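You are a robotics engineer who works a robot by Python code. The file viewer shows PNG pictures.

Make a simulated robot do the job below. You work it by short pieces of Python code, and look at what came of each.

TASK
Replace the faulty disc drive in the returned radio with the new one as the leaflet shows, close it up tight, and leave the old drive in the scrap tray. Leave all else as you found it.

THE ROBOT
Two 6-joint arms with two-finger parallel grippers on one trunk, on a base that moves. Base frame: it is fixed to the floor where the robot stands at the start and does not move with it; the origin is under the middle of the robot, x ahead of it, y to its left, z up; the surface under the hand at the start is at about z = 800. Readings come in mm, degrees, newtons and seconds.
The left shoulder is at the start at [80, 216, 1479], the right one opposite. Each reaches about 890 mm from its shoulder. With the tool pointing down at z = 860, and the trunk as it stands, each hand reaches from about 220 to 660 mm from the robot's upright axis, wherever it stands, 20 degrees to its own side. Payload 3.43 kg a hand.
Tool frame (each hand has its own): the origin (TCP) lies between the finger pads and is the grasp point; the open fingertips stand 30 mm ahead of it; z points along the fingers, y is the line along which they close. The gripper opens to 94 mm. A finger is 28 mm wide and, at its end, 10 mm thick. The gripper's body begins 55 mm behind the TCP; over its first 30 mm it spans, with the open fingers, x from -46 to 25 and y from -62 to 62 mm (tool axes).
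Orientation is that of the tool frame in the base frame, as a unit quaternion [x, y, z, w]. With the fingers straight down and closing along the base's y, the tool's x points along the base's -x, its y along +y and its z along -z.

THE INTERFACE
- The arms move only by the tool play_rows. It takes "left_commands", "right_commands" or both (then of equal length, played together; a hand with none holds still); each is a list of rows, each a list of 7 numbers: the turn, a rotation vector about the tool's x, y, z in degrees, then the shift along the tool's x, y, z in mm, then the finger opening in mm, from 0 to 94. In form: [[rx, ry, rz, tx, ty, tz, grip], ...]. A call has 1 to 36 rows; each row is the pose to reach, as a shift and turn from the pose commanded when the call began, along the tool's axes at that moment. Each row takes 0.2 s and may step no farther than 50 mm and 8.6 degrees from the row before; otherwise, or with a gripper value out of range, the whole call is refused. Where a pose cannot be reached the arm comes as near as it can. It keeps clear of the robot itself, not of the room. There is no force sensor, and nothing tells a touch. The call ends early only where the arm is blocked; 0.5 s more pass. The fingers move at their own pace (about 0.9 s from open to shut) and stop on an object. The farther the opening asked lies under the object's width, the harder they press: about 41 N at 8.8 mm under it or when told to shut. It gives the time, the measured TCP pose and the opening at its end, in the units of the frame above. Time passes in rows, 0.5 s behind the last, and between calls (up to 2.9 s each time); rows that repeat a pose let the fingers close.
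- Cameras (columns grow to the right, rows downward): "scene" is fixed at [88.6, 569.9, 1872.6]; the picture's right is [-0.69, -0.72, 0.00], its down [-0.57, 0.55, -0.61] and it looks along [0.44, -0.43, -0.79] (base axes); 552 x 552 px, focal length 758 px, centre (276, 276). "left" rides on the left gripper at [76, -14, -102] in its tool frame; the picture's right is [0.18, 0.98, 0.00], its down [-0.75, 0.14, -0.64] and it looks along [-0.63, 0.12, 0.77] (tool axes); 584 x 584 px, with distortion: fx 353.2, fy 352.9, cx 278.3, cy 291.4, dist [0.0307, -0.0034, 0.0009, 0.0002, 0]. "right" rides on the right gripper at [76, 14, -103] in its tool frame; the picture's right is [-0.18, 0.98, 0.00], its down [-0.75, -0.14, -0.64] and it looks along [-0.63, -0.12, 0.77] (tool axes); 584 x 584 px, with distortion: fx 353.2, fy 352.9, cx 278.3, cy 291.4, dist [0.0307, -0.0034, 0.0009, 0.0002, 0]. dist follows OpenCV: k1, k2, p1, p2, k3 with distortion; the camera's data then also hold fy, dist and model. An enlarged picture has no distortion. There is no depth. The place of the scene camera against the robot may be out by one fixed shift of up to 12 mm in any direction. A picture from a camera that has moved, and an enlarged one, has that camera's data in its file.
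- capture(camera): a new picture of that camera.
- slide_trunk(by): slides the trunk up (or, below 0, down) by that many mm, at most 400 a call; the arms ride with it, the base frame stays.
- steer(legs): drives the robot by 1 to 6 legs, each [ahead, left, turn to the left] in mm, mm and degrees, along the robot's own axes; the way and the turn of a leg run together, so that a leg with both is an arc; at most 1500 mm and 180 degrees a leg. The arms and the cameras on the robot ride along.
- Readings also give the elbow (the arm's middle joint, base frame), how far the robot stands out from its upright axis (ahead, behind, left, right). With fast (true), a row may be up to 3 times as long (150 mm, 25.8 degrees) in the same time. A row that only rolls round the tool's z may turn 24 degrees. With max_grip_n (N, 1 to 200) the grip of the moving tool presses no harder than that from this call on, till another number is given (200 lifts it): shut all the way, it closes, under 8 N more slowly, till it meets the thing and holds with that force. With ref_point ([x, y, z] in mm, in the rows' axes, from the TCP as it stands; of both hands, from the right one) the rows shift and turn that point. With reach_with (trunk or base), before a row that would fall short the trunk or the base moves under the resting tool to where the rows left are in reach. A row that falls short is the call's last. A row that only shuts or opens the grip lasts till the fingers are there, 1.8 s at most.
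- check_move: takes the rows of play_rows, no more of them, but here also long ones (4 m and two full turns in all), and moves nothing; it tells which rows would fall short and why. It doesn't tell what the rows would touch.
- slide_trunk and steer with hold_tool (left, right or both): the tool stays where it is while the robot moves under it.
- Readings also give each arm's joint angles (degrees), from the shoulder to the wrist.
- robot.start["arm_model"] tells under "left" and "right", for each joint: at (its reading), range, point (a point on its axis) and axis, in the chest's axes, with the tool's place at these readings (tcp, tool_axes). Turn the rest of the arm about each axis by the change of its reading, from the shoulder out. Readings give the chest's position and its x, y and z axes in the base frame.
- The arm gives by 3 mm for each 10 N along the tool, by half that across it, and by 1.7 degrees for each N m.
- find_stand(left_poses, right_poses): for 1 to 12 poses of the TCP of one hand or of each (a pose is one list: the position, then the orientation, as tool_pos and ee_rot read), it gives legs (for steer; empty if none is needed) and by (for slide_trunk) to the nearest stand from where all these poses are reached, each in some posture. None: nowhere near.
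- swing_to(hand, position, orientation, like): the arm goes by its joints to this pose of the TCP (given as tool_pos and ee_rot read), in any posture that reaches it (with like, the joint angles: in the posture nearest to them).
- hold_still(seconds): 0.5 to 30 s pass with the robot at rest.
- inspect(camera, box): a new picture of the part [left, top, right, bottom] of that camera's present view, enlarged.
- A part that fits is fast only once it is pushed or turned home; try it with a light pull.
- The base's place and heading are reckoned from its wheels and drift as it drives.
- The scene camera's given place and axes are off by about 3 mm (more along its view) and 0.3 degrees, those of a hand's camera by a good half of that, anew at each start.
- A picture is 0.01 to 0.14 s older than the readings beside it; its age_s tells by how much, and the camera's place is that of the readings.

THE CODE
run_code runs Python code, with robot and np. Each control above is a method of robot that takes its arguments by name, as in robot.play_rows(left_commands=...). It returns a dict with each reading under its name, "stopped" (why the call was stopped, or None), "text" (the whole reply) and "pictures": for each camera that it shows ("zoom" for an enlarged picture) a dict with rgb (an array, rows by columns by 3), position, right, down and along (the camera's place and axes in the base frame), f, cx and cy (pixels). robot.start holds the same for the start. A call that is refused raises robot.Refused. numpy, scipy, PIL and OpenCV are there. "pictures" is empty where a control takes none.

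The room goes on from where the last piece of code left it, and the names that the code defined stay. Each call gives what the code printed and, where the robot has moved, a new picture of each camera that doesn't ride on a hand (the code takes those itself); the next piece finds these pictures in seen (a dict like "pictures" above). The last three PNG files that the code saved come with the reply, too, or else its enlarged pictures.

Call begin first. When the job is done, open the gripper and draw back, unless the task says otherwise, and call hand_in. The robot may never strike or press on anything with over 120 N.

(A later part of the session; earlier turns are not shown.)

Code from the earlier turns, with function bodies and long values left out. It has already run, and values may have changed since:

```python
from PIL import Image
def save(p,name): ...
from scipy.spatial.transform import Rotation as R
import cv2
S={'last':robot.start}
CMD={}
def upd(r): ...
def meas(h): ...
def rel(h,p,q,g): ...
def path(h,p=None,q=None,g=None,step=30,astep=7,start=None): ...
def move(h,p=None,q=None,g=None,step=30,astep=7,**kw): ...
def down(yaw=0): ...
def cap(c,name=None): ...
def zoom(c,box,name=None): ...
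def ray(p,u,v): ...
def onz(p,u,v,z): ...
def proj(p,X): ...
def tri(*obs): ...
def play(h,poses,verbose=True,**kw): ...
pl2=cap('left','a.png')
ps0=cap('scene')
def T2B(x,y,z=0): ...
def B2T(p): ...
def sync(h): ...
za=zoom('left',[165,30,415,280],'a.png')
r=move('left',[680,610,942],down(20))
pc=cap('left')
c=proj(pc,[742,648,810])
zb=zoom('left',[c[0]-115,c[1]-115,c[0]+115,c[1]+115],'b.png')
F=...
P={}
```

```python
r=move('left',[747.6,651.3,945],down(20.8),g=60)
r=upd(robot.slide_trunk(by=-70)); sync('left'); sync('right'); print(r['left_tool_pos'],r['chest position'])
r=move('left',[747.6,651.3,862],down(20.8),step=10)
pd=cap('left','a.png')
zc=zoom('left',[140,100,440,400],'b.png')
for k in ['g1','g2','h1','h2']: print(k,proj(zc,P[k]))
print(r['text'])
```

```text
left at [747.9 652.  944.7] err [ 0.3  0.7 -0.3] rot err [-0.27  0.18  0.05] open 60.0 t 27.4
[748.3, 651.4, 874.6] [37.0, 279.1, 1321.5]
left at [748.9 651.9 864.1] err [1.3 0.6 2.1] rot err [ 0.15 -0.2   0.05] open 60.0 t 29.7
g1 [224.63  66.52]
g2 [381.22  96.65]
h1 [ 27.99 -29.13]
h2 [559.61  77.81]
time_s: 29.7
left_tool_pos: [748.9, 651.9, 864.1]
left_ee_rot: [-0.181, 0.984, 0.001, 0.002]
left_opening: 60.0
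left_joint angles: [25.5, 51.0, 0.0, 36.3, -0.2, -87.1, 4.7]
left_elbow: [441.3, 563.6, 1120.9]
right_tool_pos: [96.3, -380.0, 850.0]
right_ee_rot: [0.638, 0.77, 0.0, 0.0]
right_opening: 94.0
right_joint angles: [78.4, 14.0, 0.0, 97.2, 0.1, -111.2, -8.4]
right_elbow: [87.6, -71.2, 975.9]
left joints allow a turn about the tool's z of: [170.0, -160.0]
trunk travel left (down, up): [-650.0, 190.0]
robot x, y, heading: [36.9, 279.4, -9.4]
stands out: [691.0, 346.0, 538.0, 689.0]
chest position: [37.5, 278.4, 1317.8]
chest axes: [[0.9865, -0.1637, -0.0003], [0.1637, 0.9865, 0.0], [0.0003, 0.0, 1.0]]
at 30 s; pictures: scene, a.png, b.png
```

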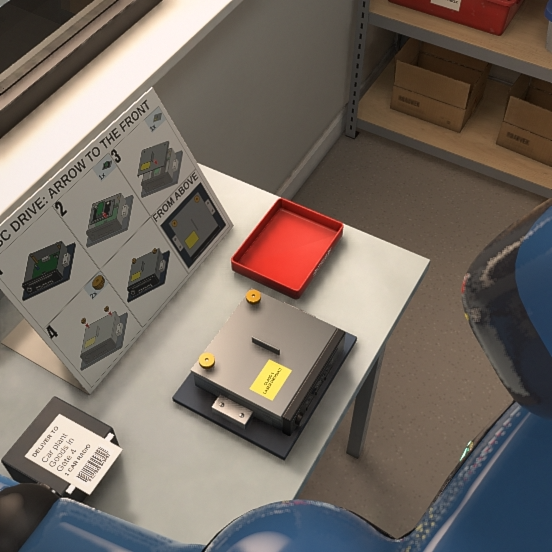

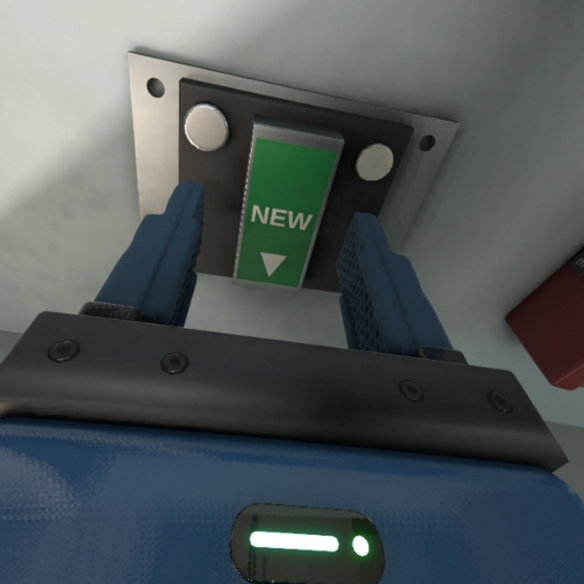

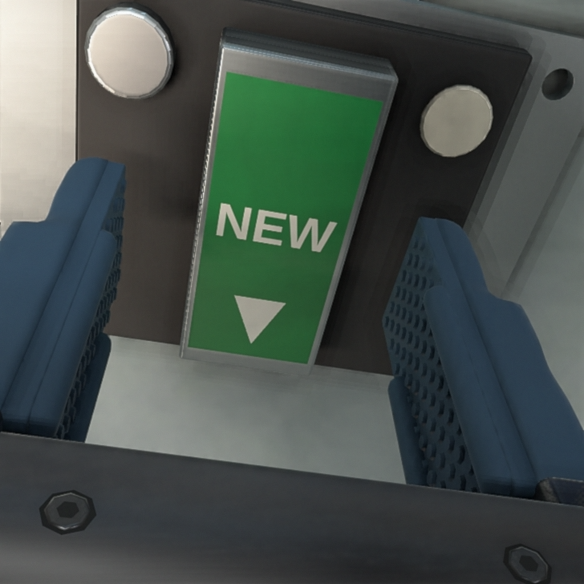

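```python
for z in [850,846,843,841,839,837]:
    r=move('left',[747.6,651.3,z],step=5)
    if meas('left')[0][2]-z>3.0: break
pd=cap('left','a.png')
```

```text
left at [747.5 650.4 849.2] err [-0.1 -0.9 -0.8] rot err [ 0.27 -0.18  0.05] open 60.0 t 30.7
left at [748.6 650.9 845.8] err [ 1.  -0.4 -0.2] rot err [ 0.25 -0.07  0.05] open 60.0 t 31.2
left at [750.  650.6 842.3] err [ 2.4 -0.7 -0.7] rot err [ 0.25 -0.07  0.05] open 60.0 t 31.7
left at [749.2 650.4 841.3] err [ 1.6 -0.9  0.3] rot err [ 0.25 -0.07  0.05] open 60.0 t 32.3
left at [748.3 651.1 840.2] err [ 0.7 -0.2  1.2] rot err [ 0.15 -0.2   0.05] open 59.9 t 32.8
left at [748.3 651.2 840.2] err [ 0.7 -0.1  3.2] rot err [ 0.06 -0.34  0.05] open 60.0 t 33.3
at 33 s; pictures: scene, a.png
```

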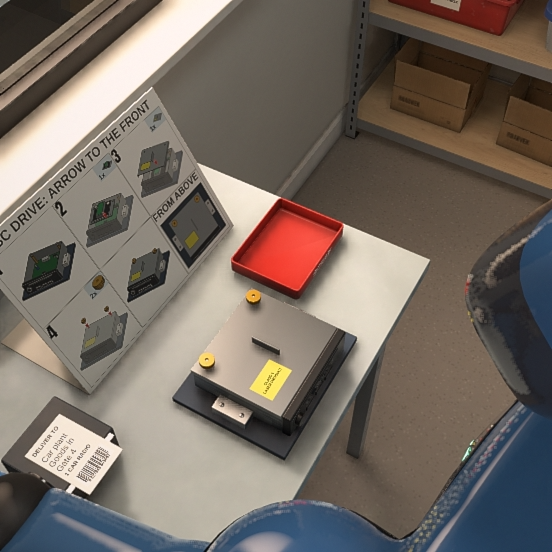

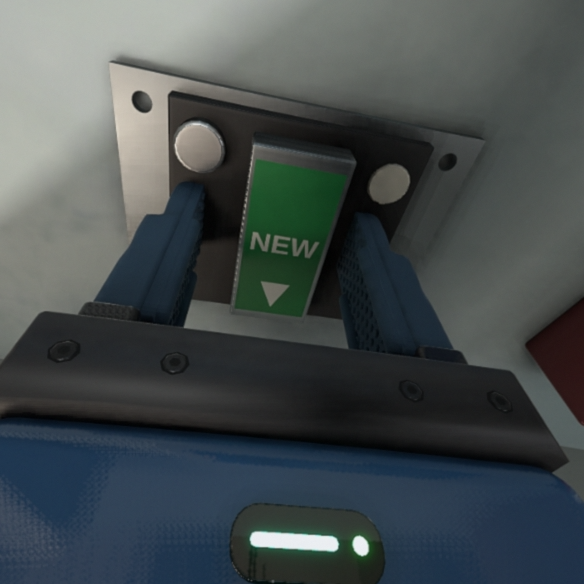

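```python
r=move('left',[747.6,651.3,841.8])
r=move('left',g=0)
r=play('left',[tuple(CMD['left'])]*2)
zg_new=zoom('left',[90,30,500,440],'a.png')
r=move('left',[747.6,651.3,870],step=10)
r=upd(robot.slide_trunk(by=150)); sync('left'); sync('right'); print(r['text'])
pd=cap('left','b.png')
```

```text
left at [748.1 651.4 839.9] err [ 0.5  0.1 -1.9] rot err [ 0.25 -0.07  0.05] open 60.1 t 34.6
left at [748.3 651.6 840.1] err [ 0.7  0.3 -1.7] rot err [ 0.25 -0.07  0.05] open 35.4 t 35.8
left at [748.3 651.6 840.1] err [ 0.7  0.3 -1.7] rot err [ 0.25 -0.07  0.05] open 35.4 t 36.3
left at [747.4 650.2 868.6] err [-0.2 -1.1 -1.4] rot err [ 0.25 -0.07  0.07] open 35.4 t 37.4
time_s: 39.7
left_tool_pos: [749.2, 649.2, 1018.5]
left_ee_rot: [-0.181, 0.983, 0.002, 0.002]
left_opening: 35.4
left_joint angles: [25.4, 50.6, 0.0, 38.7, -0.2, -89.1, 4.9]
left_elbow: [442.0, 561.5, 1267.0]
right_tool_pos: [96.3, -379.6, 999.9]
right_ee_rot: [0.638, 0.77, 0.0, 0.0]
right_opening: 94.0
right_joint angles: [78.5, 14.0, 0.0, 97.3, 0.1, -111.4, -8.5]
right_elbow: [84.8, -71.7, 1124.7]
trunk travel left (down, up): [-800.0, 40.0]
robot x, y, heading: [36.8, 279.4, -9.4]
stands out: [692.0, 346.0, 537.0, 688.0]
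chest position: [38.4, 279.0, 1467.7]
chest axes: [[0.9865, -0.1637, -0.0005], [0.1637, 0.9865, -0.0002], [0.0006, 0.0001, 1.0]]
at 40 s; pictures: scene, a.png, b.png
```

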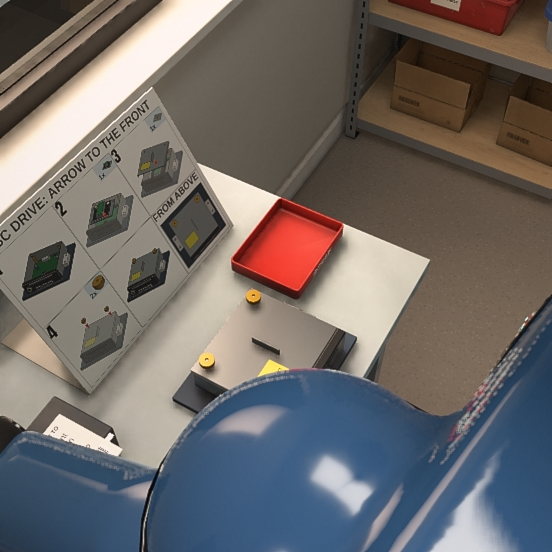

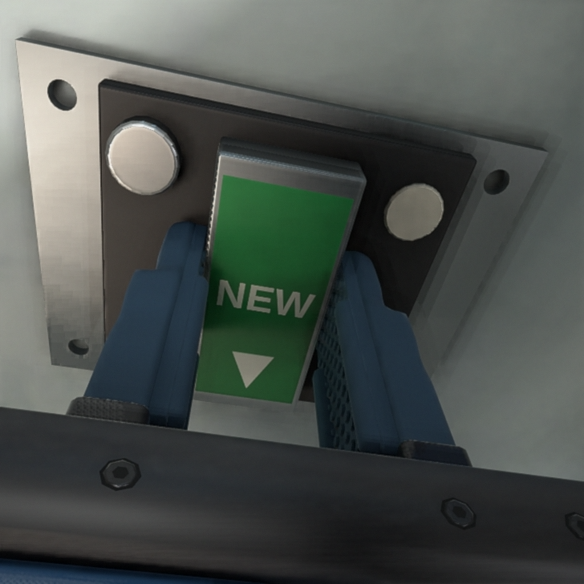

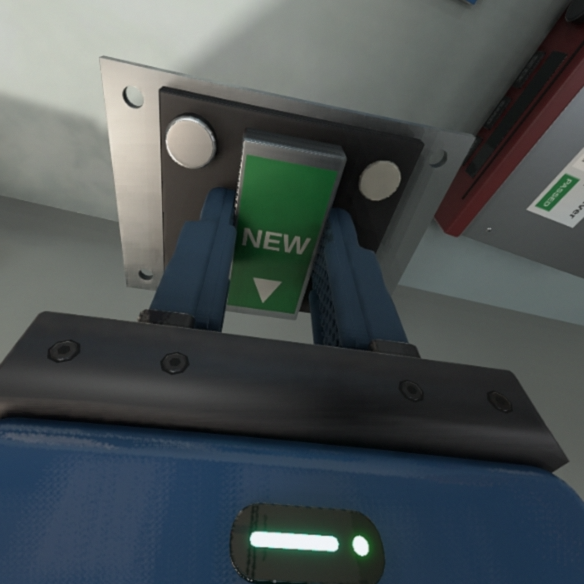

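```python
def totool(p,h='left',pose=None):
    tp,tq=meas(h) if pose is None else pose
    o=dict(p); qi=tq.inv()
    o['position']=qi.apply(np.array(p['position'])-tp)
    for k in('right','down','along'): o[k]=qi.apply(np.array(p[k]))
    return o
zh=zoom('left',[90,30,500,440],'a.png')
zt=totool(zh); print(zt['position'],zt['right'],zt['down'],zt['along'])
def green_quad(p):
    im=np.asarray(p['rgb']).astype(float)
    m=((im[...,1]>im[...,0]*1.5)&(im[...,1]>im[...,2]*1.15)&(im[...,1]>35)).astype(np.uint8)
    return m
for k,(u,v) in dict(h1=(62,95),h2=(496,181),h4=(79,346)).items(): print(k,onz(zt,u,v,35.6))
for k,(u,v) in dict(g1=(224,176),g2=(353,198),g3=(293,404),g4=(198,392),tip=(247,387)).items(): print(k,onz(zt,u,v,15.6))
```

```text
[  76.25  -13.67 -101.1 ] [ 0.18  0.98 -0.  ] [-0.76  0.14 -0.64] [-0.63  0.12  0.77]
h1 [ 40.43 -57.35  35.6 ]
h2 [40.42 55.04 35.6 ]
h4 [-36.35 -57.19  35.6 ]
g1 [ 35.45 -16.12  15.6 ]
g2 [35.92 14.05 15.6 ]
g3 [-31.08  14.41  15.6 ]
g4 [-31.43 -15.58  15.6 ]
tip [-26.64  -1.    15.6 ]
at 40 s; pictures: a.png
```

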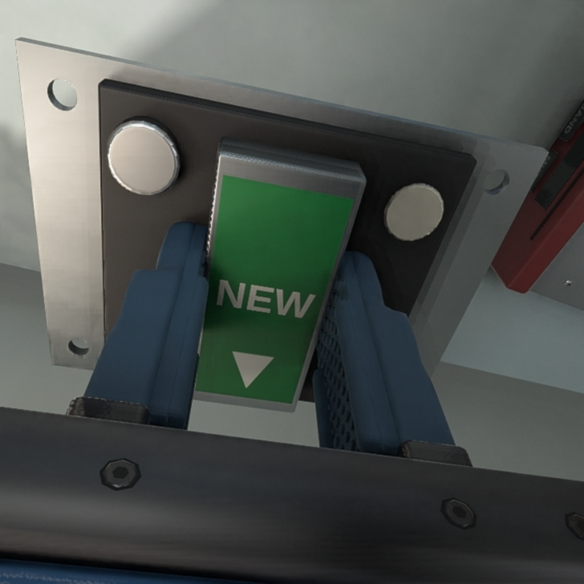

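```python
for n,(u,v,z) in dict(fxBL=(173,399,810),fxFL=(286,456,810),fxFR=(357,337,810),trayFL=(296,292,830),trayFR=(343,227,830),trayBR=(282,198,830),trayBL=(232,261,830),tabFR=(429,260,800),nutR=(253.5,295.5,880),nutL=(206.7,359.3,880),fin=(265.5,343,880)).items(): print(n,B2T(onz(ps0,u,v,z)))
print('box top',tri((ps0,54,397),(pl2,203,110)),)
AM=robot.start['arm_model']
def fk(h,j):
    m=AM[h]; p=np.array(m['tcp']); Rm=R.from_matrix(np.array(m['tool_axes']).T)
    for i in reversed(range(7)):
        a=np.array(m['axis'][i]); 
        if np.linalg.norm(a)==0: continue
        Ri=R.from_rotvec(a/np.linalg.norm(a)*np.radians(j[i]-m['at'][i])); c=np.array(m['point'][i])
        p=c+Ri.apply(p-c); Rm=Ri*Rm
    return p,Rm
# reach band with tool down
import collections
band=collections.defaultdict(list)
for j2 in np.arange(-40,100,1.):
    for j4 in np.arange(10,140,1.):
        if abs(j2+j4)<=114:
            p,_=fk('left',[0,j2,0,j4,0,-(j2+j4),0]); band[int((p[0]-79.6)//25*25)].append(p[2])
for k in sorted(band):
    if k>=250: print(k,round(min(band[k])),round(max(band[k])),end=' | ')
```

```text
fxBL [672.42  99.34 810.  ]
fxFL [471.04  95.19 810.  ]
fxFR [ 471.34 -148.59  810.  ]
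trayFL [ 597.91 -167.07  830.  ]
trayFR [ 594.18 -339.48  830.  ]
trayBR [ 726.99 -347.92  830.  ]
trayBL [ 728.88 -171.01  830.  ]
tabFR [ 432.5  -369.92  800.  ]
nutR [637.62 -93.76 880.  ]
nutL [638.16  45.38 880.  ]
fin [574.92 -24.41 880.  ]
box top (array([726.68, 413.58, 845.38]), array([9.51, 9.51]))
250 -841 -470 | 275 -829 -473 | 300 -819 -473 | 325 -806 -471 | 350 -791 -467 | 375 -775 -462 | 400 -758 -454 | 425 -740 -445 | 450 -720 -434 | 475 -697 -419 | 500 -671 -401 | 525 -643 -381 | 550 -611 -359 | 575 -573 -324 | 600 -532 -287 | 625 -482 -229 | 650 -416 -16 | 675 -312 -96 |
at 40 s; pictures: none, as the robot has not moved
```

```python
r=move('left',T2B(760,420,1000),down(16.4))
r=move('left',T2B(620,410,985))
r=move('left',T2B(615,310,985))
def goto_base(x,y,hd):
    bx,by,bh=S['last']['robot x, y, heading']
    d=R.from_euler('z',-bh,degrees=True).apply([x-bx,y-by,0])
    legs=[[float(d[0]),float(d[1]),0],[0,0,float(hd-bh)]]
    r=upd(robot.steer(legs=legs)); sync('left'); sync('right'); return r
t=T2B(70,150)
r=goto_base(t[0],t[1],16.4); print(r['text'])
print(B2T(meas('left')[0]))
pd=cap('left','b.png')
```

```text
left at [ 608.7  618.5 1001.6] err [-1.8   1.01  1.6 ] rot err [0.21 0.15 0.15] open 35.4 t 41.1
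left at [475.1 569.2 989.9] err [-3.91  0.83  4.9 ] rot err [-0.05  0.34  0.04] open 35.4 t 43.2
left at [500.8 470.1 987. ] err [-1.65 -0.93  2.  ] rot err [-0.05  0.34  0.04] open 35.4 t 44.6
time_s: 47.1
left_tool_pos: [358.0, 534.8, 986.9]
left_ee_rot: [-0.36, 0.933, -0.002, -0.003]
left_opening: 35.4
left_joint angles: [8.3, 0.9, 0.0, 111.6, 0.2, -112.8, 17.7]
left_elbow: [78.9, 407.8, 1104.5]
right_tool_pos: [366.9, -407.0, 1001.5]
right_ee_rot: [0.45, 0.893, 0.0, -0.001]
right_opening: 94.0
right_joint angles: [78.4, 14.1, 0.0, 97.4, 0.0, -111.4, -8.4]
right_elbow: [222.0, -133.5, 1124.9]
trunk travel left (down, up): [-799.0, 41.0]
robot x, y, heading: [25.3, 160.2, 16.7]
stands out: [475.0, 371.0, 336.0, 688.0]
chest position: [25.1, 159.4, 1467.1]
chest axes: [[0.9592, 0.2827, -0.0004], [-0.2827, 0.9592, -0.0002], [0.0003, 0.0003, 1.0]]
[494.43 411.96 986.9 ]
at 47 s; pictures: scene, b.png
```

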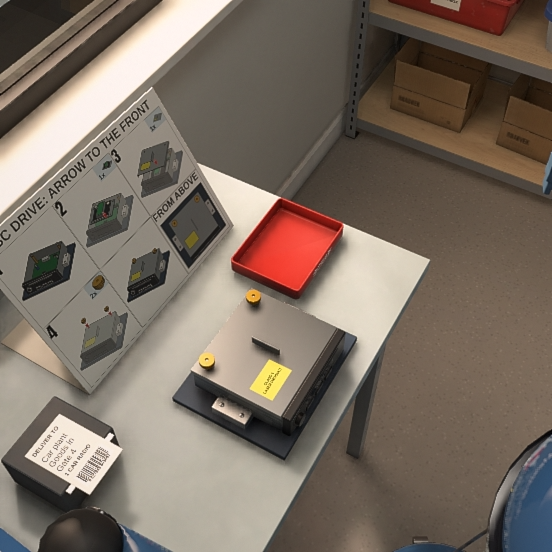

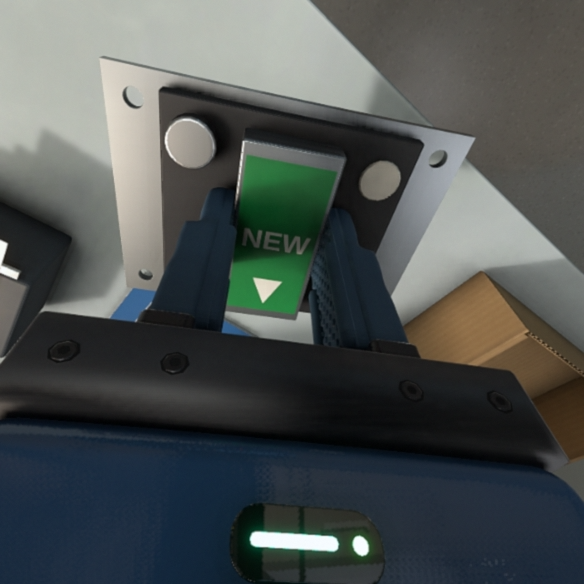

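```python
r=move('left',T2B(530,300,950),down(-30))
r=move('left',T2B(535,215,930),down(-100))
print(r['left_joint angles'])
r=move('left',T2B(535,200,900),down(-163.6))
print(r['left_joint angles'])
pd=cap('left','b.png')
```

```text
left at [425.4 437.6 949.1] err [ 1.67  0.16 -0.9 ] rot err [0.14 0.08 0.09] open 35.4 t 49.9
left at [453.6 355.4 930.7] err [ 1.07 -1.91  0.7 ] rot err [-0.09 -0.07  0.02] open 35.4 t 52.5
[-20.9, 9.1, 0.0, 91.2, 0.1, -100.2, -95.3]
left at [457.8 342.5 901.7] err [ 1.04 -0.42  1.7 ] rot err [ 0.24 -0.08  0.04] open 35.4 t 54.9
[-22.8, 10.0, 0.0, 84.7, -0.3, -94.6, -157.1]
at 55 s; pictures: scene, b.png
```

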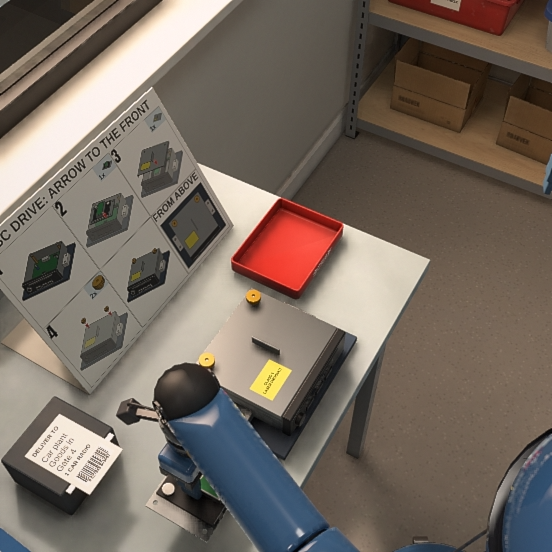

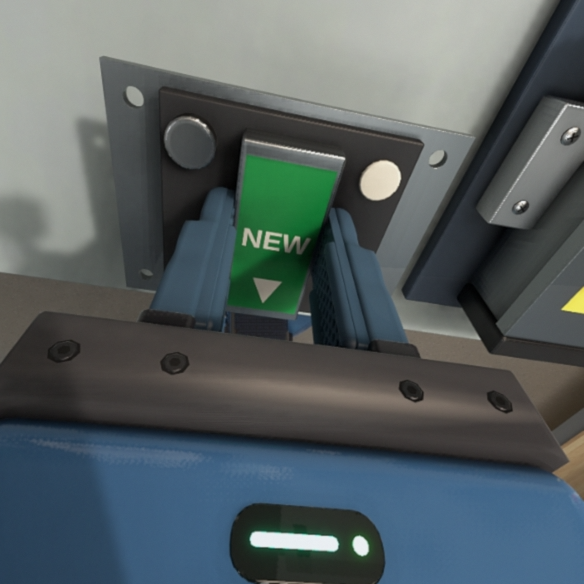

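```python
print(B2T(onz(pd,405,297,810)),B2T(onz(pd,548,0,810)))
r=move('left',T2B(535,200,850),step=15)
for z in [844,841,839,837]:
    r=move('left',T2B(535,200,z),step=5)
    if meas('left')[0][2]-z>2.0: break
r=move('left',g=60)
r=move('left',T2B(535,200,900),step=15)
pd=cap('left','b.png')
```

```text
[467.1   94.72 810.  ] [628.92 104.35 810.  ]
left at [457.4 343.3 849.6] err [ 0.64  0.38 -0.4 ] rot err [ 0.24 -0.08  0.15] open 35.4 t 56.2
left at [457.4 342.5 843.9] err [ 0.64 -0.42 -0.1 ] rot err [ 0.24 -0.08  0.15] open 35.4 t 56.8
left at [455.7 342.2 841.4] err [-1.06 -0.72  0.4 ] rot err [-0.   -0.    0.15] open 35.4 t 57.5
left at [455.9 342.2 841.2] err [-0.86 -0.72  2.2 ] rot err [-0.26  0.19  0.15] open 35.4 t 57.9
left at [457.  342.8 839.2] err [ 0.24 -0.12  0.2 ] rot err [-0.11 -0.02  0.15] open 60.6 t 58.7
left at [456.6 341.7 900.4] err [-0.16 -1.22  0.4 ] rot err [-0.1  -0.13  0.04] open 60.3 t 60.3
at 60 s; pictures: scene, b.png
```

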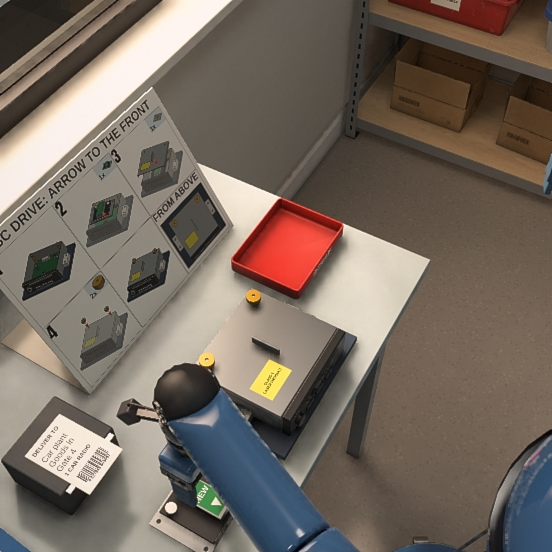

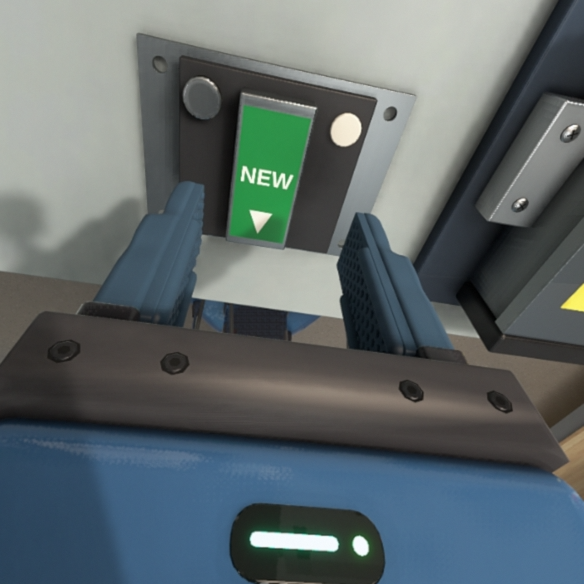

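```python
r=move('left',T2B(520,300,960),down(-80),step=40,astep=8)
r=move('left',T2B(470,450,970),down(20),step=40,astep=8)
r=move('left',T2B(330,660,970),down(70),step=40,astep=8)
r=move('left',T2B(170,750,970),down(100),step=40,astep=8,g=94)
print(r['left_joint angles'])
r=move('right',T2B(430,-380,1000),down(-20),step=40)
r=move('right',T2B(600,-120,1000),down(16.4),step=40)
print(r['text'])
p1=cap('right','a.png')
```

```text
left at [415.5 434.4 960. ] err [ 1.36 -0.21  0.  ] rot err [-0.07 -0.09  0.07] open 60.3 t 62.8
left at [323.4 563.7 970.7] err [-0.42 -0.69  0.7 ] rot err [-0.27  0.19  0.15] open 60.3 t 65.7
left at [131.3 727.4 969.1] err [ 1.07  1.08 -0.9 ] rot err [ 0.13 -0.19  0.05] open 60.3 t 67.7
left at [-49.2 768.  970.1] err [-0.53  0.52  0.1 ] rot err [-0.09  0.07  0.14] open 94.0 t 69.1
[86.9, 6.2, 0.0, 102.1, 0.0, -108.3, -3.2]
right at [ 520.  -243.6  998.9] err [ 0.21 -0.47 -1.1 ] rot err [-0.11  0.02  0.19] open 94.0 t 70.6
right at [611.   53.8 999.5] err [ 1.53 -0.49 -0.5 ] rot err [-0.26  0.19  0.04] open 94.0 t 72.7
time_s: 72.7
left_tool_pos: [-47.1, 770.0, 970.1]
left_ee_rot: [0.766, -0.643, -0.001, 0.001]
left_opening: 94.0
left_joint angles: [86.7, 6.2, 0.0, 102.0, -0.2, -108.2, -3.1]
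left_elbow: [26.7, 461.9, 1113.1]
right_tool_pos: [611.0, 53.8, 999.5]
right_ee_rot: [-0.143, 0.99, -0.002, -0.002]
right_opening: 94.0
right_joint angles: [6.3, 17.5, 0.0, 92.0, -0.3, -109.6, -6.5]
right_elbow: [306.0, 0.7, 1133.4]
right joints allow a turn about the tool's z of: [170.0, -160.0]
trunk travel left (down, up): [-799.0, 41.0]
robot x, y, heading: [25.3, 160.4, 16.7]
stands out: [580.0, 371.0, 652.0, 352.0]
chest position: [26.0, 161.8, 1467.7]
chest axes: [[0.9595, 0.2816, -0.0007], [-0.2816, 0.9595, -0.0007], [0.0005, 0.0008, 1.0]]
at 73 s; pictures: scene, a.png
```

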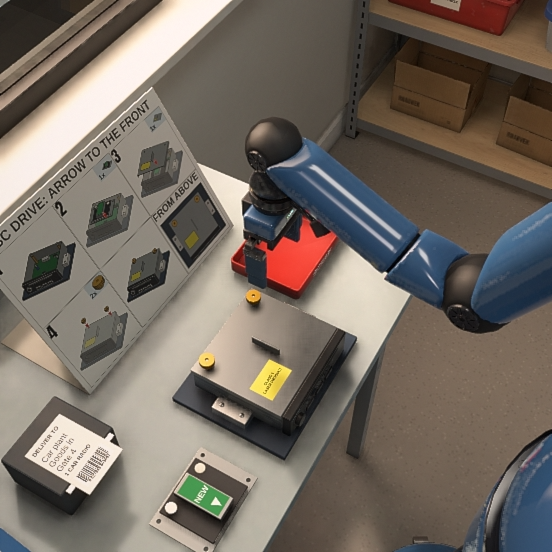

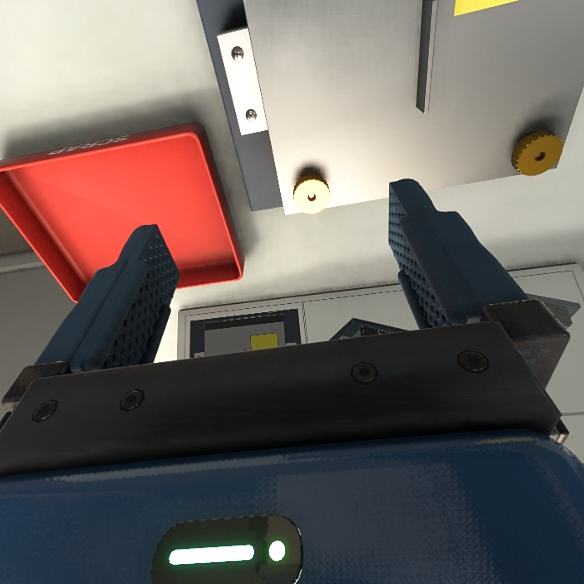

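```python
nR=T2B(637.6,-93.8,880)
X,e=tri((p1,311.5,197.5),(ps0,253.5,295.5)); print(B2T(X),e)
nR=X
def look(h,X,half,name=None):
    p=cap(h); c=proj(p,X)
    c=np.clip(c,half,584-half)
    z=zoom(h,[round(c[0]-half),round(c[1]-half),round(c[0]-half)+2*half,round(c[1]-half)+2*half],name)
    z['pose']=meas(h); z['full']=p
    return z
def montage(ims,name,n=3,sz=380):
    rows=int(np.ceil(len(ims)/n)); M=np.zeros((rows*sz,n*sz,3),np.uint8)
    for i,im in enumerate(ims):
        im=np.asarray(im['rgb'] if isinstance(im,dict) else im).astype(np.uint8)
        M[i//n*sz:(i//n+1)*sz,i%n*sz:(i%n+1)*sz]=cv2.resize(im,(sz,sz),interpolation=cv2.INTER_AREA)
    Image.fromarray(M).save(name)
V=[]
for yaw,dz,fw in [(16.4,110,0),(16.4,60,0),(16.4,70,-45),(-60,60,0),(-130,60,0),(-130,110,0),(90,60,0),(160,60,0),(160,70,-35)]:
    q=down(yaw); p=nR+[0,0,dz]+q.apply([-fw,0,0])
    cy=(CMD['right'][1]*down(0).inv()).as_euler('zyx',degrees=True)[0]
    if abs(yaw-cy)>170: move('right',None,down((yaw+cy)/2),astep=8.4,verbose=False)
    r=move('right',p,q,astep=8.4)
    V.append(look('right',nR,50))
montage(V,'a.png')
```

```text
[ 641.71 -103.53  862.67] [2.58 2.58]
right at [644.   80.4 971.6] err [-0.83 -1.47 -1.07] rot err [-0.1  -0.13 -0.07] open 94.0 t 73.7
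right at [645.8  80.  922.6] err [ 0.97 -1.87 -0.07] rot err [-0.1  -0.13 -0.07] open 94.0 t 74.7
right at [601.   67.6 930.8] err [-0.66 -1.56 -1.87] rot err [-0.08 -0.24 -0.07] open 94.0 t 75.6
right at [645.2  82.2 922.9] err [0.37 0.33 0.23] rot err [ 0.26 -0.02 -0.26] open 94.0 t 78.1
right at [645.9  81.4 921.6] err [ 1.07 -0.47 -1.07] rot err [ 0.    0.   -0.31] open 94.0 t 80.4
right at [642.6  81.1 972.7] err [-2.23 -0.77  0.03] rot err [ 0.15 -0.06 -0.2 ] open 94.0 t 81.2
right at [644.7  80.5 922.3] err [-0.13 -1.37 -0.37] rot err [ 0.   -0.16 -0.  ] open 94.0 t 87.5
right at [644.8  80.2 922.7] err [-0.03 -1.67  0.03] rot err [-0.11  0.02 -0.04] open 94.0 t 89.9
right at [675.4  67.9 932.6] err [-2.32 -2.   -0.07] rot err [ 0.02  0.11 -0.04] open 94.0 t 90.8
at 91 s; pictures: scene, a.png
```

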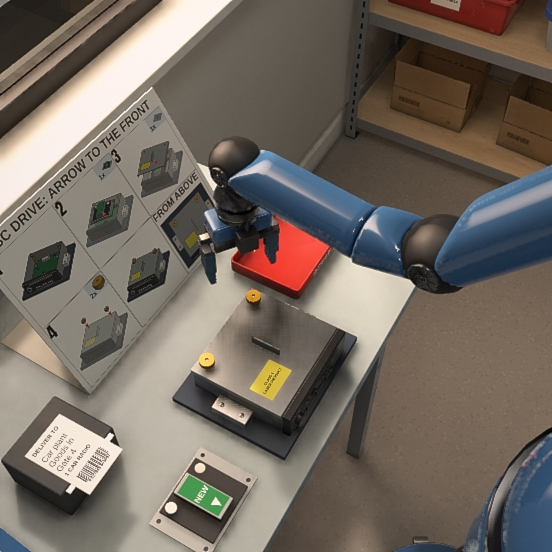

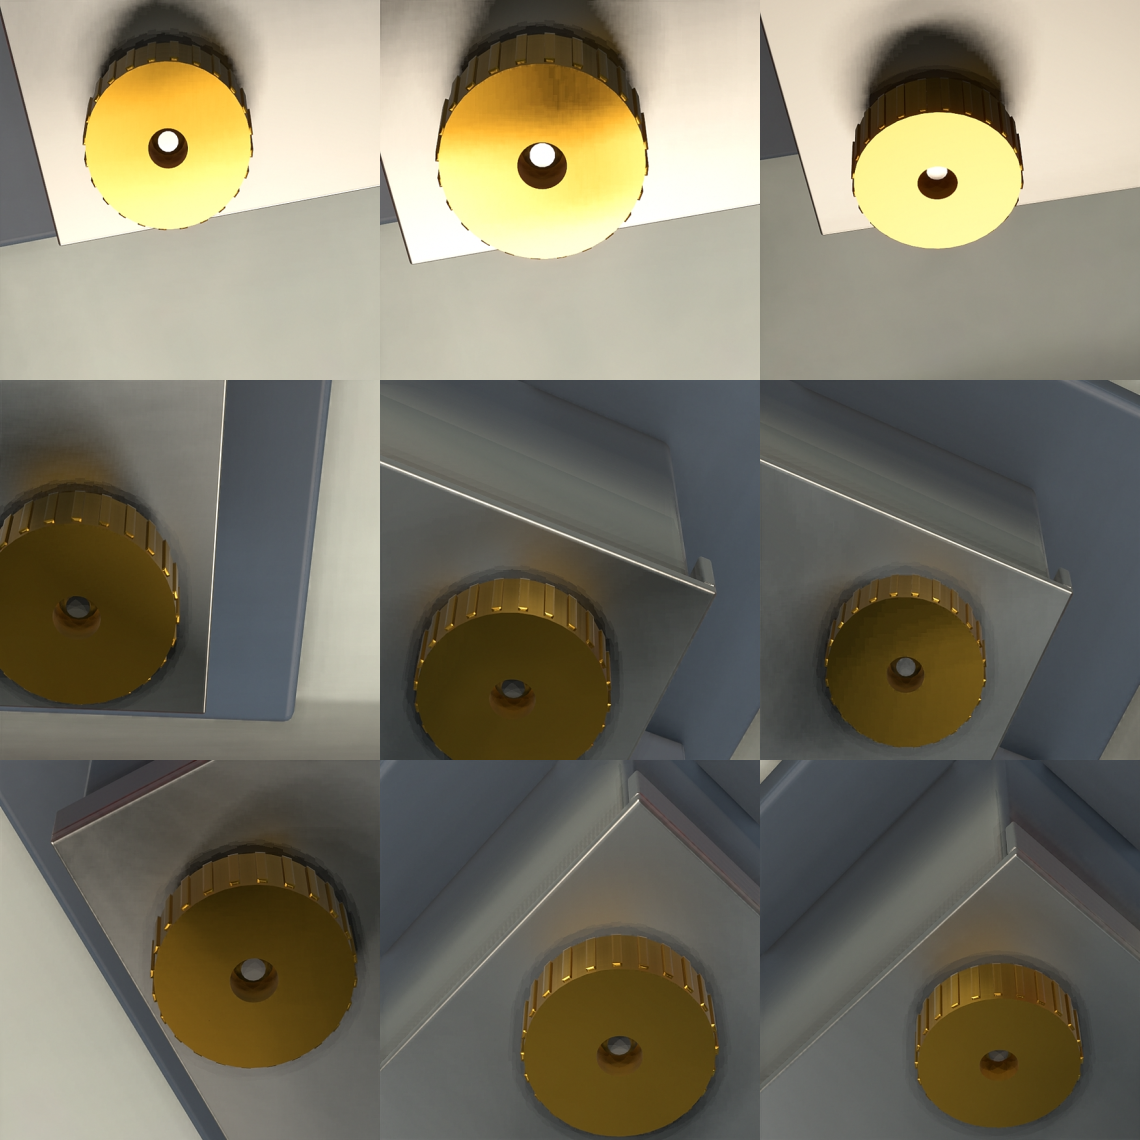

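```python
from scipy.optimize import least_squares
k=584/380
hole=np.array([(168,148.5),(162,165.5),(177.5,183),(76,234),(132,316),(145.5,294.5),(254,220),(239,294),(238.5,303)])*k
corn=np.array([(60,245),(32,264),(62,235),(204,332),(334,211),(311,212),(53,83),(258,37),(256,92)])*k
for v in V[:4]: print(totool(v,pose=v['pose'])['position'],totool(v['full'],pose=v['pose'])['position'],v['f'],v['cx'],v['cy'])
def corr(p,d,pose=None):
    tp,tq=p['pose'] if pose is None else pose
    o=dict(p); Rw=tq*R.from_rotvec(np.radians(d[3:6]))*tq.inv()
    o['position']=np.array(p['position'])+tq.apply(d[:3])
    for kk in('right','down','along'): o[kk]=Rw.apply(p[kk])
    return o
def res(x):
    out=[]
    for v,h,c in zip(V,hole,corn):
        w=corr(v,x[:6])
        for X,uv in((x[6:9],h),(x[9:12],c)):
            out+=list((proj(w,X)-uv)*np.linalg.norm(X-w['position'])/w['f'])
    return np.r_[out,x[:3]*0.3/2,x[3:6]*0.3/0.2]
s=least_squares(res,np.r_[np.zeros(6),nR,nR]); print(s.x,'\n',s.fun[:-6].reshape(-1,4))
print(B2T(s.x[6:9]),B2T(s.x[9:12]))
print(tri(*[(v,*h) for v,h in zip(V,hole)]))
```

```text
[  77.32   13.4  -104.16] [  77.32   13.4  -104.16] 2064.6 264.5 1022.1
[  77.33   14.44 -102.16] [  77.33   14.44 -102.16] 2064.6 264.5 819.0
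[  77.21   14.44 -103.72] [  77.21   14.44 -103.72] 2062.9 194.5 440.3
[  76.96   12.56 -101.78] [  76.96   12.56 -101.78] 2064.6 276.2 819.0
[ -1.25   2.81  -0.3    0.16   0.12   0.43 633.7   79.42 879.17 655.57
  63.84 865.19] 
 [[-0.08  0.23  0.08  0.31]
 [ 0.01 -0.8  -0.02 -0.74]
 [-0.37  0.74 -0.26  0.83]
 [ 0.66  0.46  0.64  0.23]
 [ 0.13  0.58  0.2   0.64]
 [-0.22 -0.7  -0.11 -0.45]
 [ 0.94 -0.97  0.68 -1.22]
 [-0.57  1.43 -0.56  1.58]
 [-0.53 -0.98 -0.56 -1.08]]
[ 630.34 -102.73  879.17] [ 646.92 -123.85  865.19]
(array([633.65,  79.34, 878.15]), array([1.75, 2.1 , 1.32, 2.63, 2.18, 1.68, 2.99, 1.99, 1.57]))
at 91 s; pictures: none, as the robot has not moved
```

```python
DR=s.x[:6].copy(); nR=s.x[6:9].copy(); cornR=s.x[9:12].copy()
r=robot.capture(camera='right'); print(r.keys())
print(np.mean([totool(v,pose=v['pose'])['position'] for v in V],0))
def yaw_of(q): 
    x=q.apply([-1,0,0]); return np.degrees(np.arctan2(x[1],x[0]))
YAW={'right':160.0}
def spin(h,yaw,p=None,g=None,astep=20,**kw):
    p0,q0,g0=CMD[h]; y0=YAW[h]; p=p0 if p is None else np.array(p,float); g=g0 if g is None else g
    n=max(1,int(np.ceil(abs(yaw-y0)/astep)),int(np.ceil(np.linalg.norm(p-p0)/30)))
    poses=[(p0+(p-p0)*i/n,down(y0+(yaw-y0)*i/n),g) for i in range(1,n+1)]
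    YAW[h]=yaw
    return play(h,poses,**kw)
r=move('right',nR+[0,0,60],g=44)
r=spin('right',-140); print(r['right_joint angles'])
r=move('right',[nR[0],nR[1],913],step=10)
r=upd(robot.hold_still(seconds=0.5)); print(r['right_tool_pos'])
v=look('right',nR,100,'a.png')
print(totool(v,pose=v['pose'])['position'])
```

```text
dict_keys(['stopped', 'text', 'taken', 'pictures'])
[  76.36   13.97 -102.61]
right at [632.7  77.7 938.1] err [-1.   -1.72 -1.07] rot err [-0.13 -0.09 -0.04] open 44.1 t 92.1
right at [631.9  79.3 938. ] err [-1.8  -0.12 -1.17] rot err [ 0.    0.   -0.38] open 44.1 t 95.5
[3.9, 20.6, 0.0, 76.4, 0.0, -97.1, 152.8]
right at [633.9  77.8 911.9] err [ 0.2  -1.62 -1.1 ] rot err [ 0.    0.   -0.12] open 44.1 t 96.5
[633.8, 77.9, 911.4]
[  76.     13.85 -102.5 ]
at 97 s; pictures: scene, a.png
```

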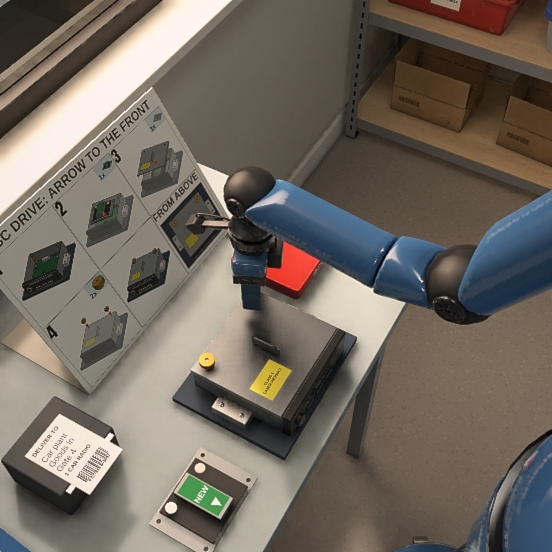

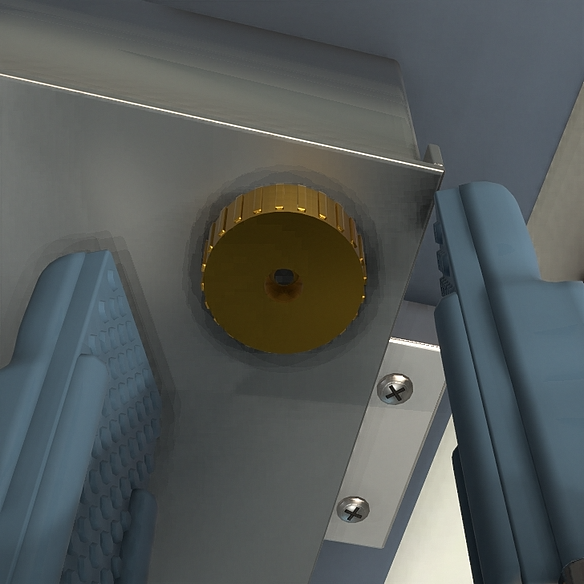

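```python
TC={k:np.mean([totool(v_,pose=v_['pose'])[k] for v_ in V],0) for k in('position','right','down','along')}
TC['position']=np.array([76.2,14.0,-102.7]); print(TC)
def tcam(p,d=None):
    d=DR if d is None else d
    o=dict(p); Rw=R.from_rotvec(np.radians(d[3:6]))
    o['position']=TC['position']+d[:3]
    for kk in('right','down','along'): o[kk]=Rw.apply(TC[kk]/np.linalg.norm(TC[kk]))
    return o
w=tcam(v)
print('nut',onz(w,283.5,284,911.4-879.2),'tips',onz(w,110,251,30),onz(w,437,192,30))
print('edges',onz(w,203,284,32.2),onz(w,365,284,32.2))
tp,tq=meas('right'); print(tq.inv().apply(nR-tp))
```

```text
{'position': array([  76.2,   14. , -102.7]), 'right': array([-0.18,  0.98,  0.  ]), 'down': array([-0.75, -0.14, -0.64]), 'along': array([-0.63, -0.12,  0.77])}
nut [ 0.99 -0.39 32.2 ] tips [ 12.02 -23.21  30.  ] [12.08 23.24 30.  ]
edges [  3.24 -12.04  32.2 ] [-1.28 11.4  32.2 ]
[ 0.9  -1.24 32.23]
at 97 s; pictures: none, as the robot has not moved
```

```python
aimR=np.array([633.9,80.0,0])
r=move('right',aimR+[0,0,899.5],step=5)
BOX=[190,120,420,350]
def shot(name=None,box=None,h='right'):
    z=zoom(h,BOX if box is None else box,name); z['pose']=meas(h); return z
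s0=shot()
r=move('right',g=0)
r=play('right',[tuple(CMD['right'])]*2)
s1=shot()
r=spin('right',-110,astep=10)
s2=shot()
r=spin('right',-50,astep=15)
s3=shot()
montage([s0,s1,s2,s3],'a.png',n=2,sz=584)
```

```text
right at [633.7  79.8 898.6] err [-0.2 -0.2 -0.9] rot err [ 0.    0.   -0.12] open 44.1 t 98.0
right at [633.7  79.5 898. ] err [-0.2 -0.5 -1.5] rot err [ 0.    0.   -0.12] open 22.6 t 98.9
right at [633.7  79.5 898. ] err [-0.2 -0.5 -1.5] rot err [ 0.    0.   -0.27] open 22.6 t 99.4
right at [633.6  79.5 898. ] err [-0.3 -0.5 -1.5] rot err [ 0.09  0.07 -0.27] open 22.6 t 100.5
right at [633.5  79.5 898.1] err [-0.4 -0.5 -1.4] rot err [0.05 0.1  0.2 ] open 22.6 t 101.8
at 102 s; pictures: scene, a.png
```

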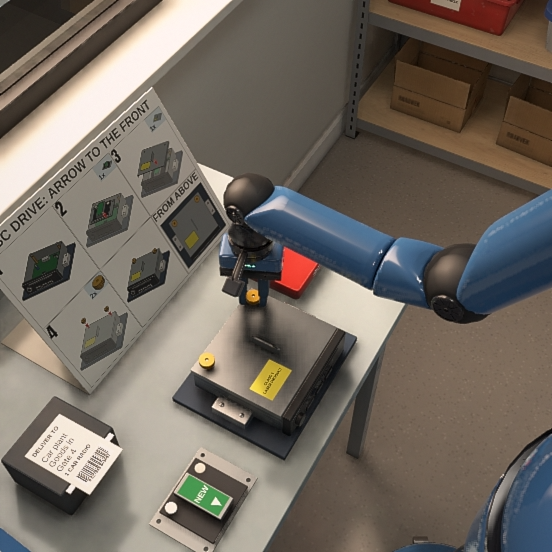

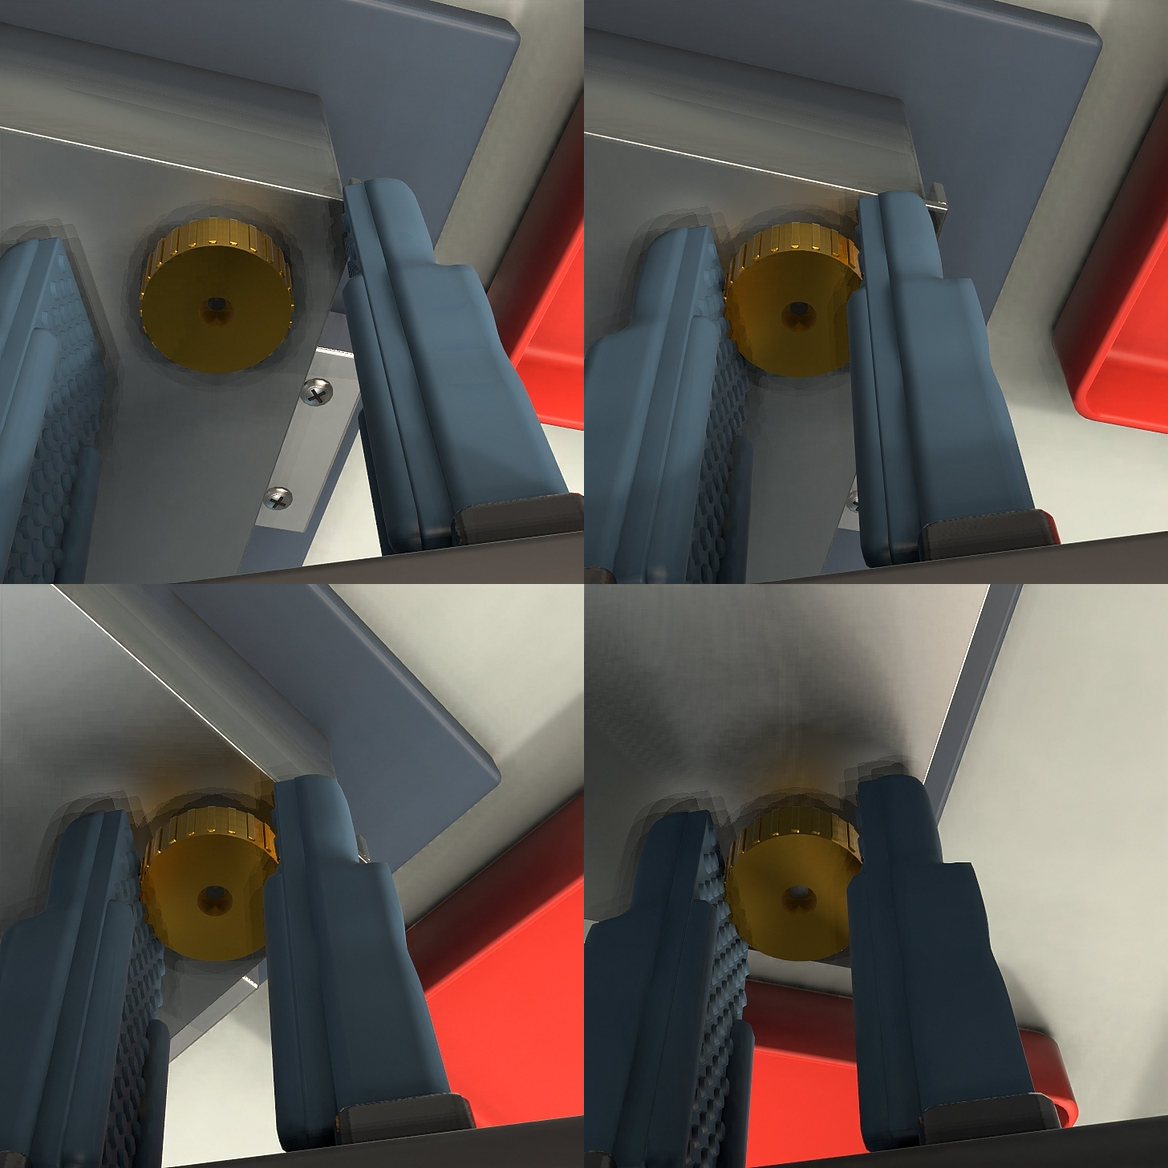

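```python
ims=[]
for yaw,z in [(-43,899.5),(16.4,900),(100,900.3),(180,900.6)]:
    r=spin('right',yaw,p=aimR+[0,0,z],astep=15); ims.append(shot())
print(r['right_joint angles'])
montage(ims,'a.png',n=2,sz=584)
refR_1=ims[1]
```

```text
right at [633.5  79.4 898.1] err [-0.4 -0.6 -1.4] rot err [0.   0.   0.08] open 22.6 t 102.3
right at [633.4  79.3 898.3] err [-0.5 -0.7 -1.7] rot err [ 0.02 -0.11  0.28] open 22.6 t 103.6
right at [633.6  79.1 898.5] err [-0.3 -0.9 -1.8] rot err [-0.   -0.   -0.02] open 22.6 t 105.1
right at [634.5  79.7 899. ] err [ 0.6 -0.3 -1.6] rot err [-0.   -0.   -0.11] open 22.6 t 106.6
[3.9, 21.1, 0.0, 68.8, 0.0, -89.8, -167.5]
at 107 s; pictures: scene, a.png
```

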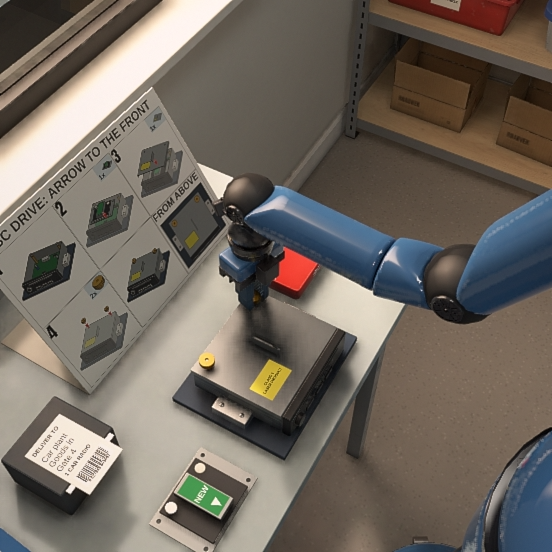

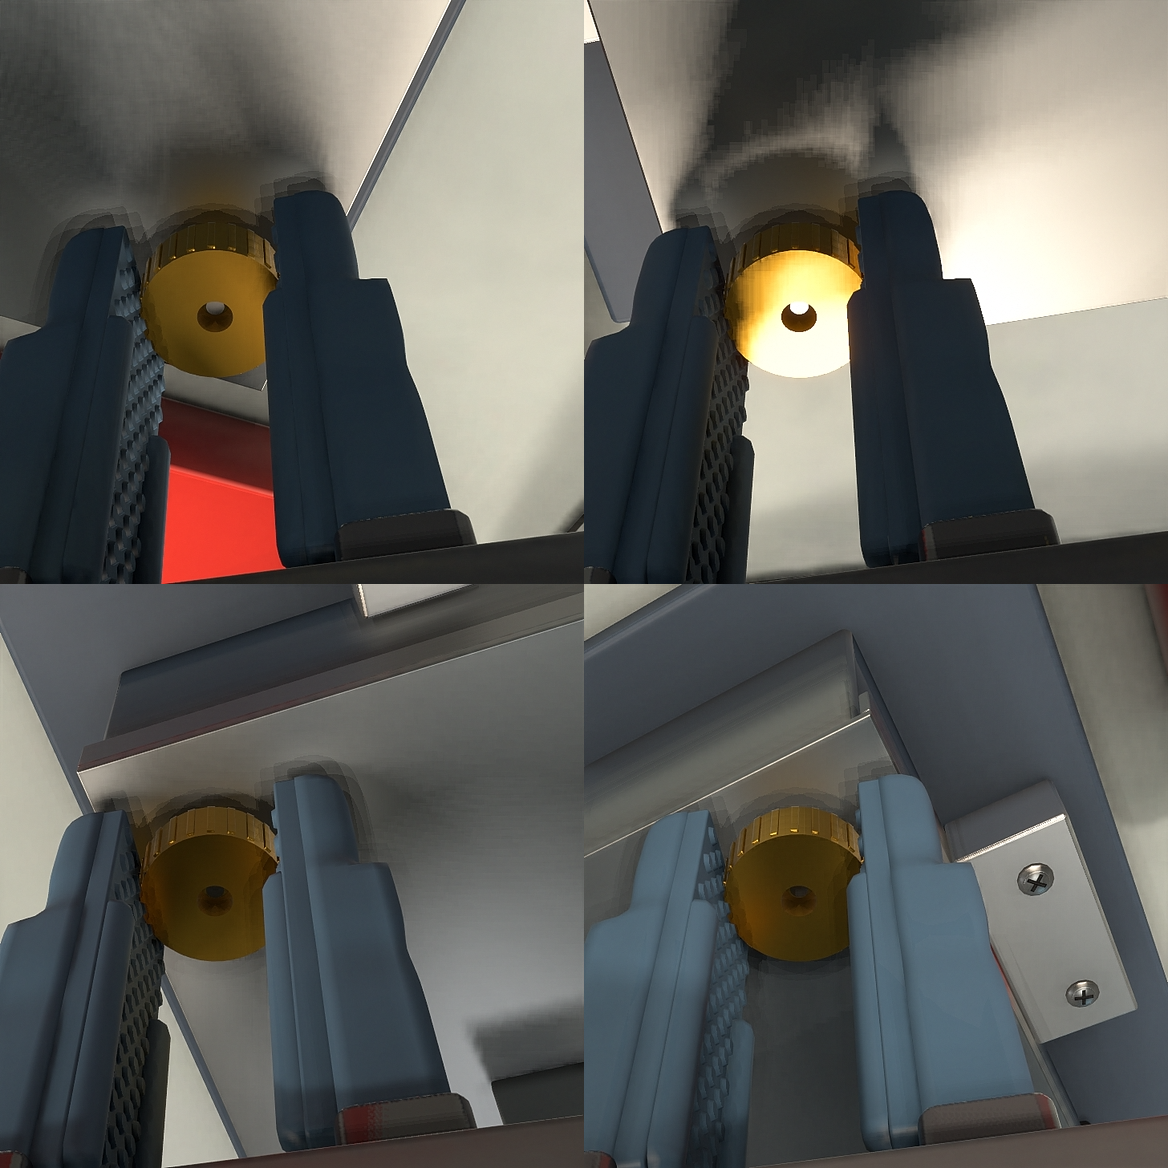

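```python
def pulltest(aim,dz=3.0):
    z0=meas('right')[0][2]; zc=CMD['right'][0][2]
    move('right',aim+[0,0,zc+dz],verbose=False)
    z1=meas('right')[0][2]
    print('pull: rose',round(z1-z0,1),'of',dz)
    return z1-z0,zc
def regrip(aim,z,yaw):
    move('right',aim+[0,0,z],g=40,verbose=False)
    spin('right',yaw,astep=24,verbose=False)
    move('right',g=0,verbose=True)
turnR=320
d,zc=pulltest(aimR)
if d<1.5:
    move('right',aimR+[0,0,zc],verbose=False)
    regrip(aimR,900.3,-140)
    ims=[shot()]
    for yaw,z in [(-40,901),(70,901.5),(180,902)]:
        r=spin('right',yaw,p=aimR+[0,0,z],astep=18); ims.append(shot())
    turnR+=320
    d,zc=pulltest(aimR)
    montage(ims,'a.png',n=2,sz=584)
```

```text
pull: rose 0.1 of 3.0
right at [633.7  79.2 899.4] err [-0.2 -0.8 -0.9] rot err [-0.36 -0.01 -0.38] open 23.0 t 112.8
right at [636.5  78.9 900.1] err [ 2.6 -1.1 -0.9] rot err [-0.01 -0.36 -0.24] open 23.0 t 114.5
right at [634.4  81.5 900.3] err [ 0.5  1.5 -1.2] rot err [ 0.23 -0.12 -0.46] open 23.0 t 116.2
right at [633.7  79.8 900.5] err [-0.2 -0.2 -1.5] rot err [-0.   -0.    0.11] open 23.0 t 118.0
pull: rose 0.0 of 3.0
at 119 s; pictures: scene, a.png
```

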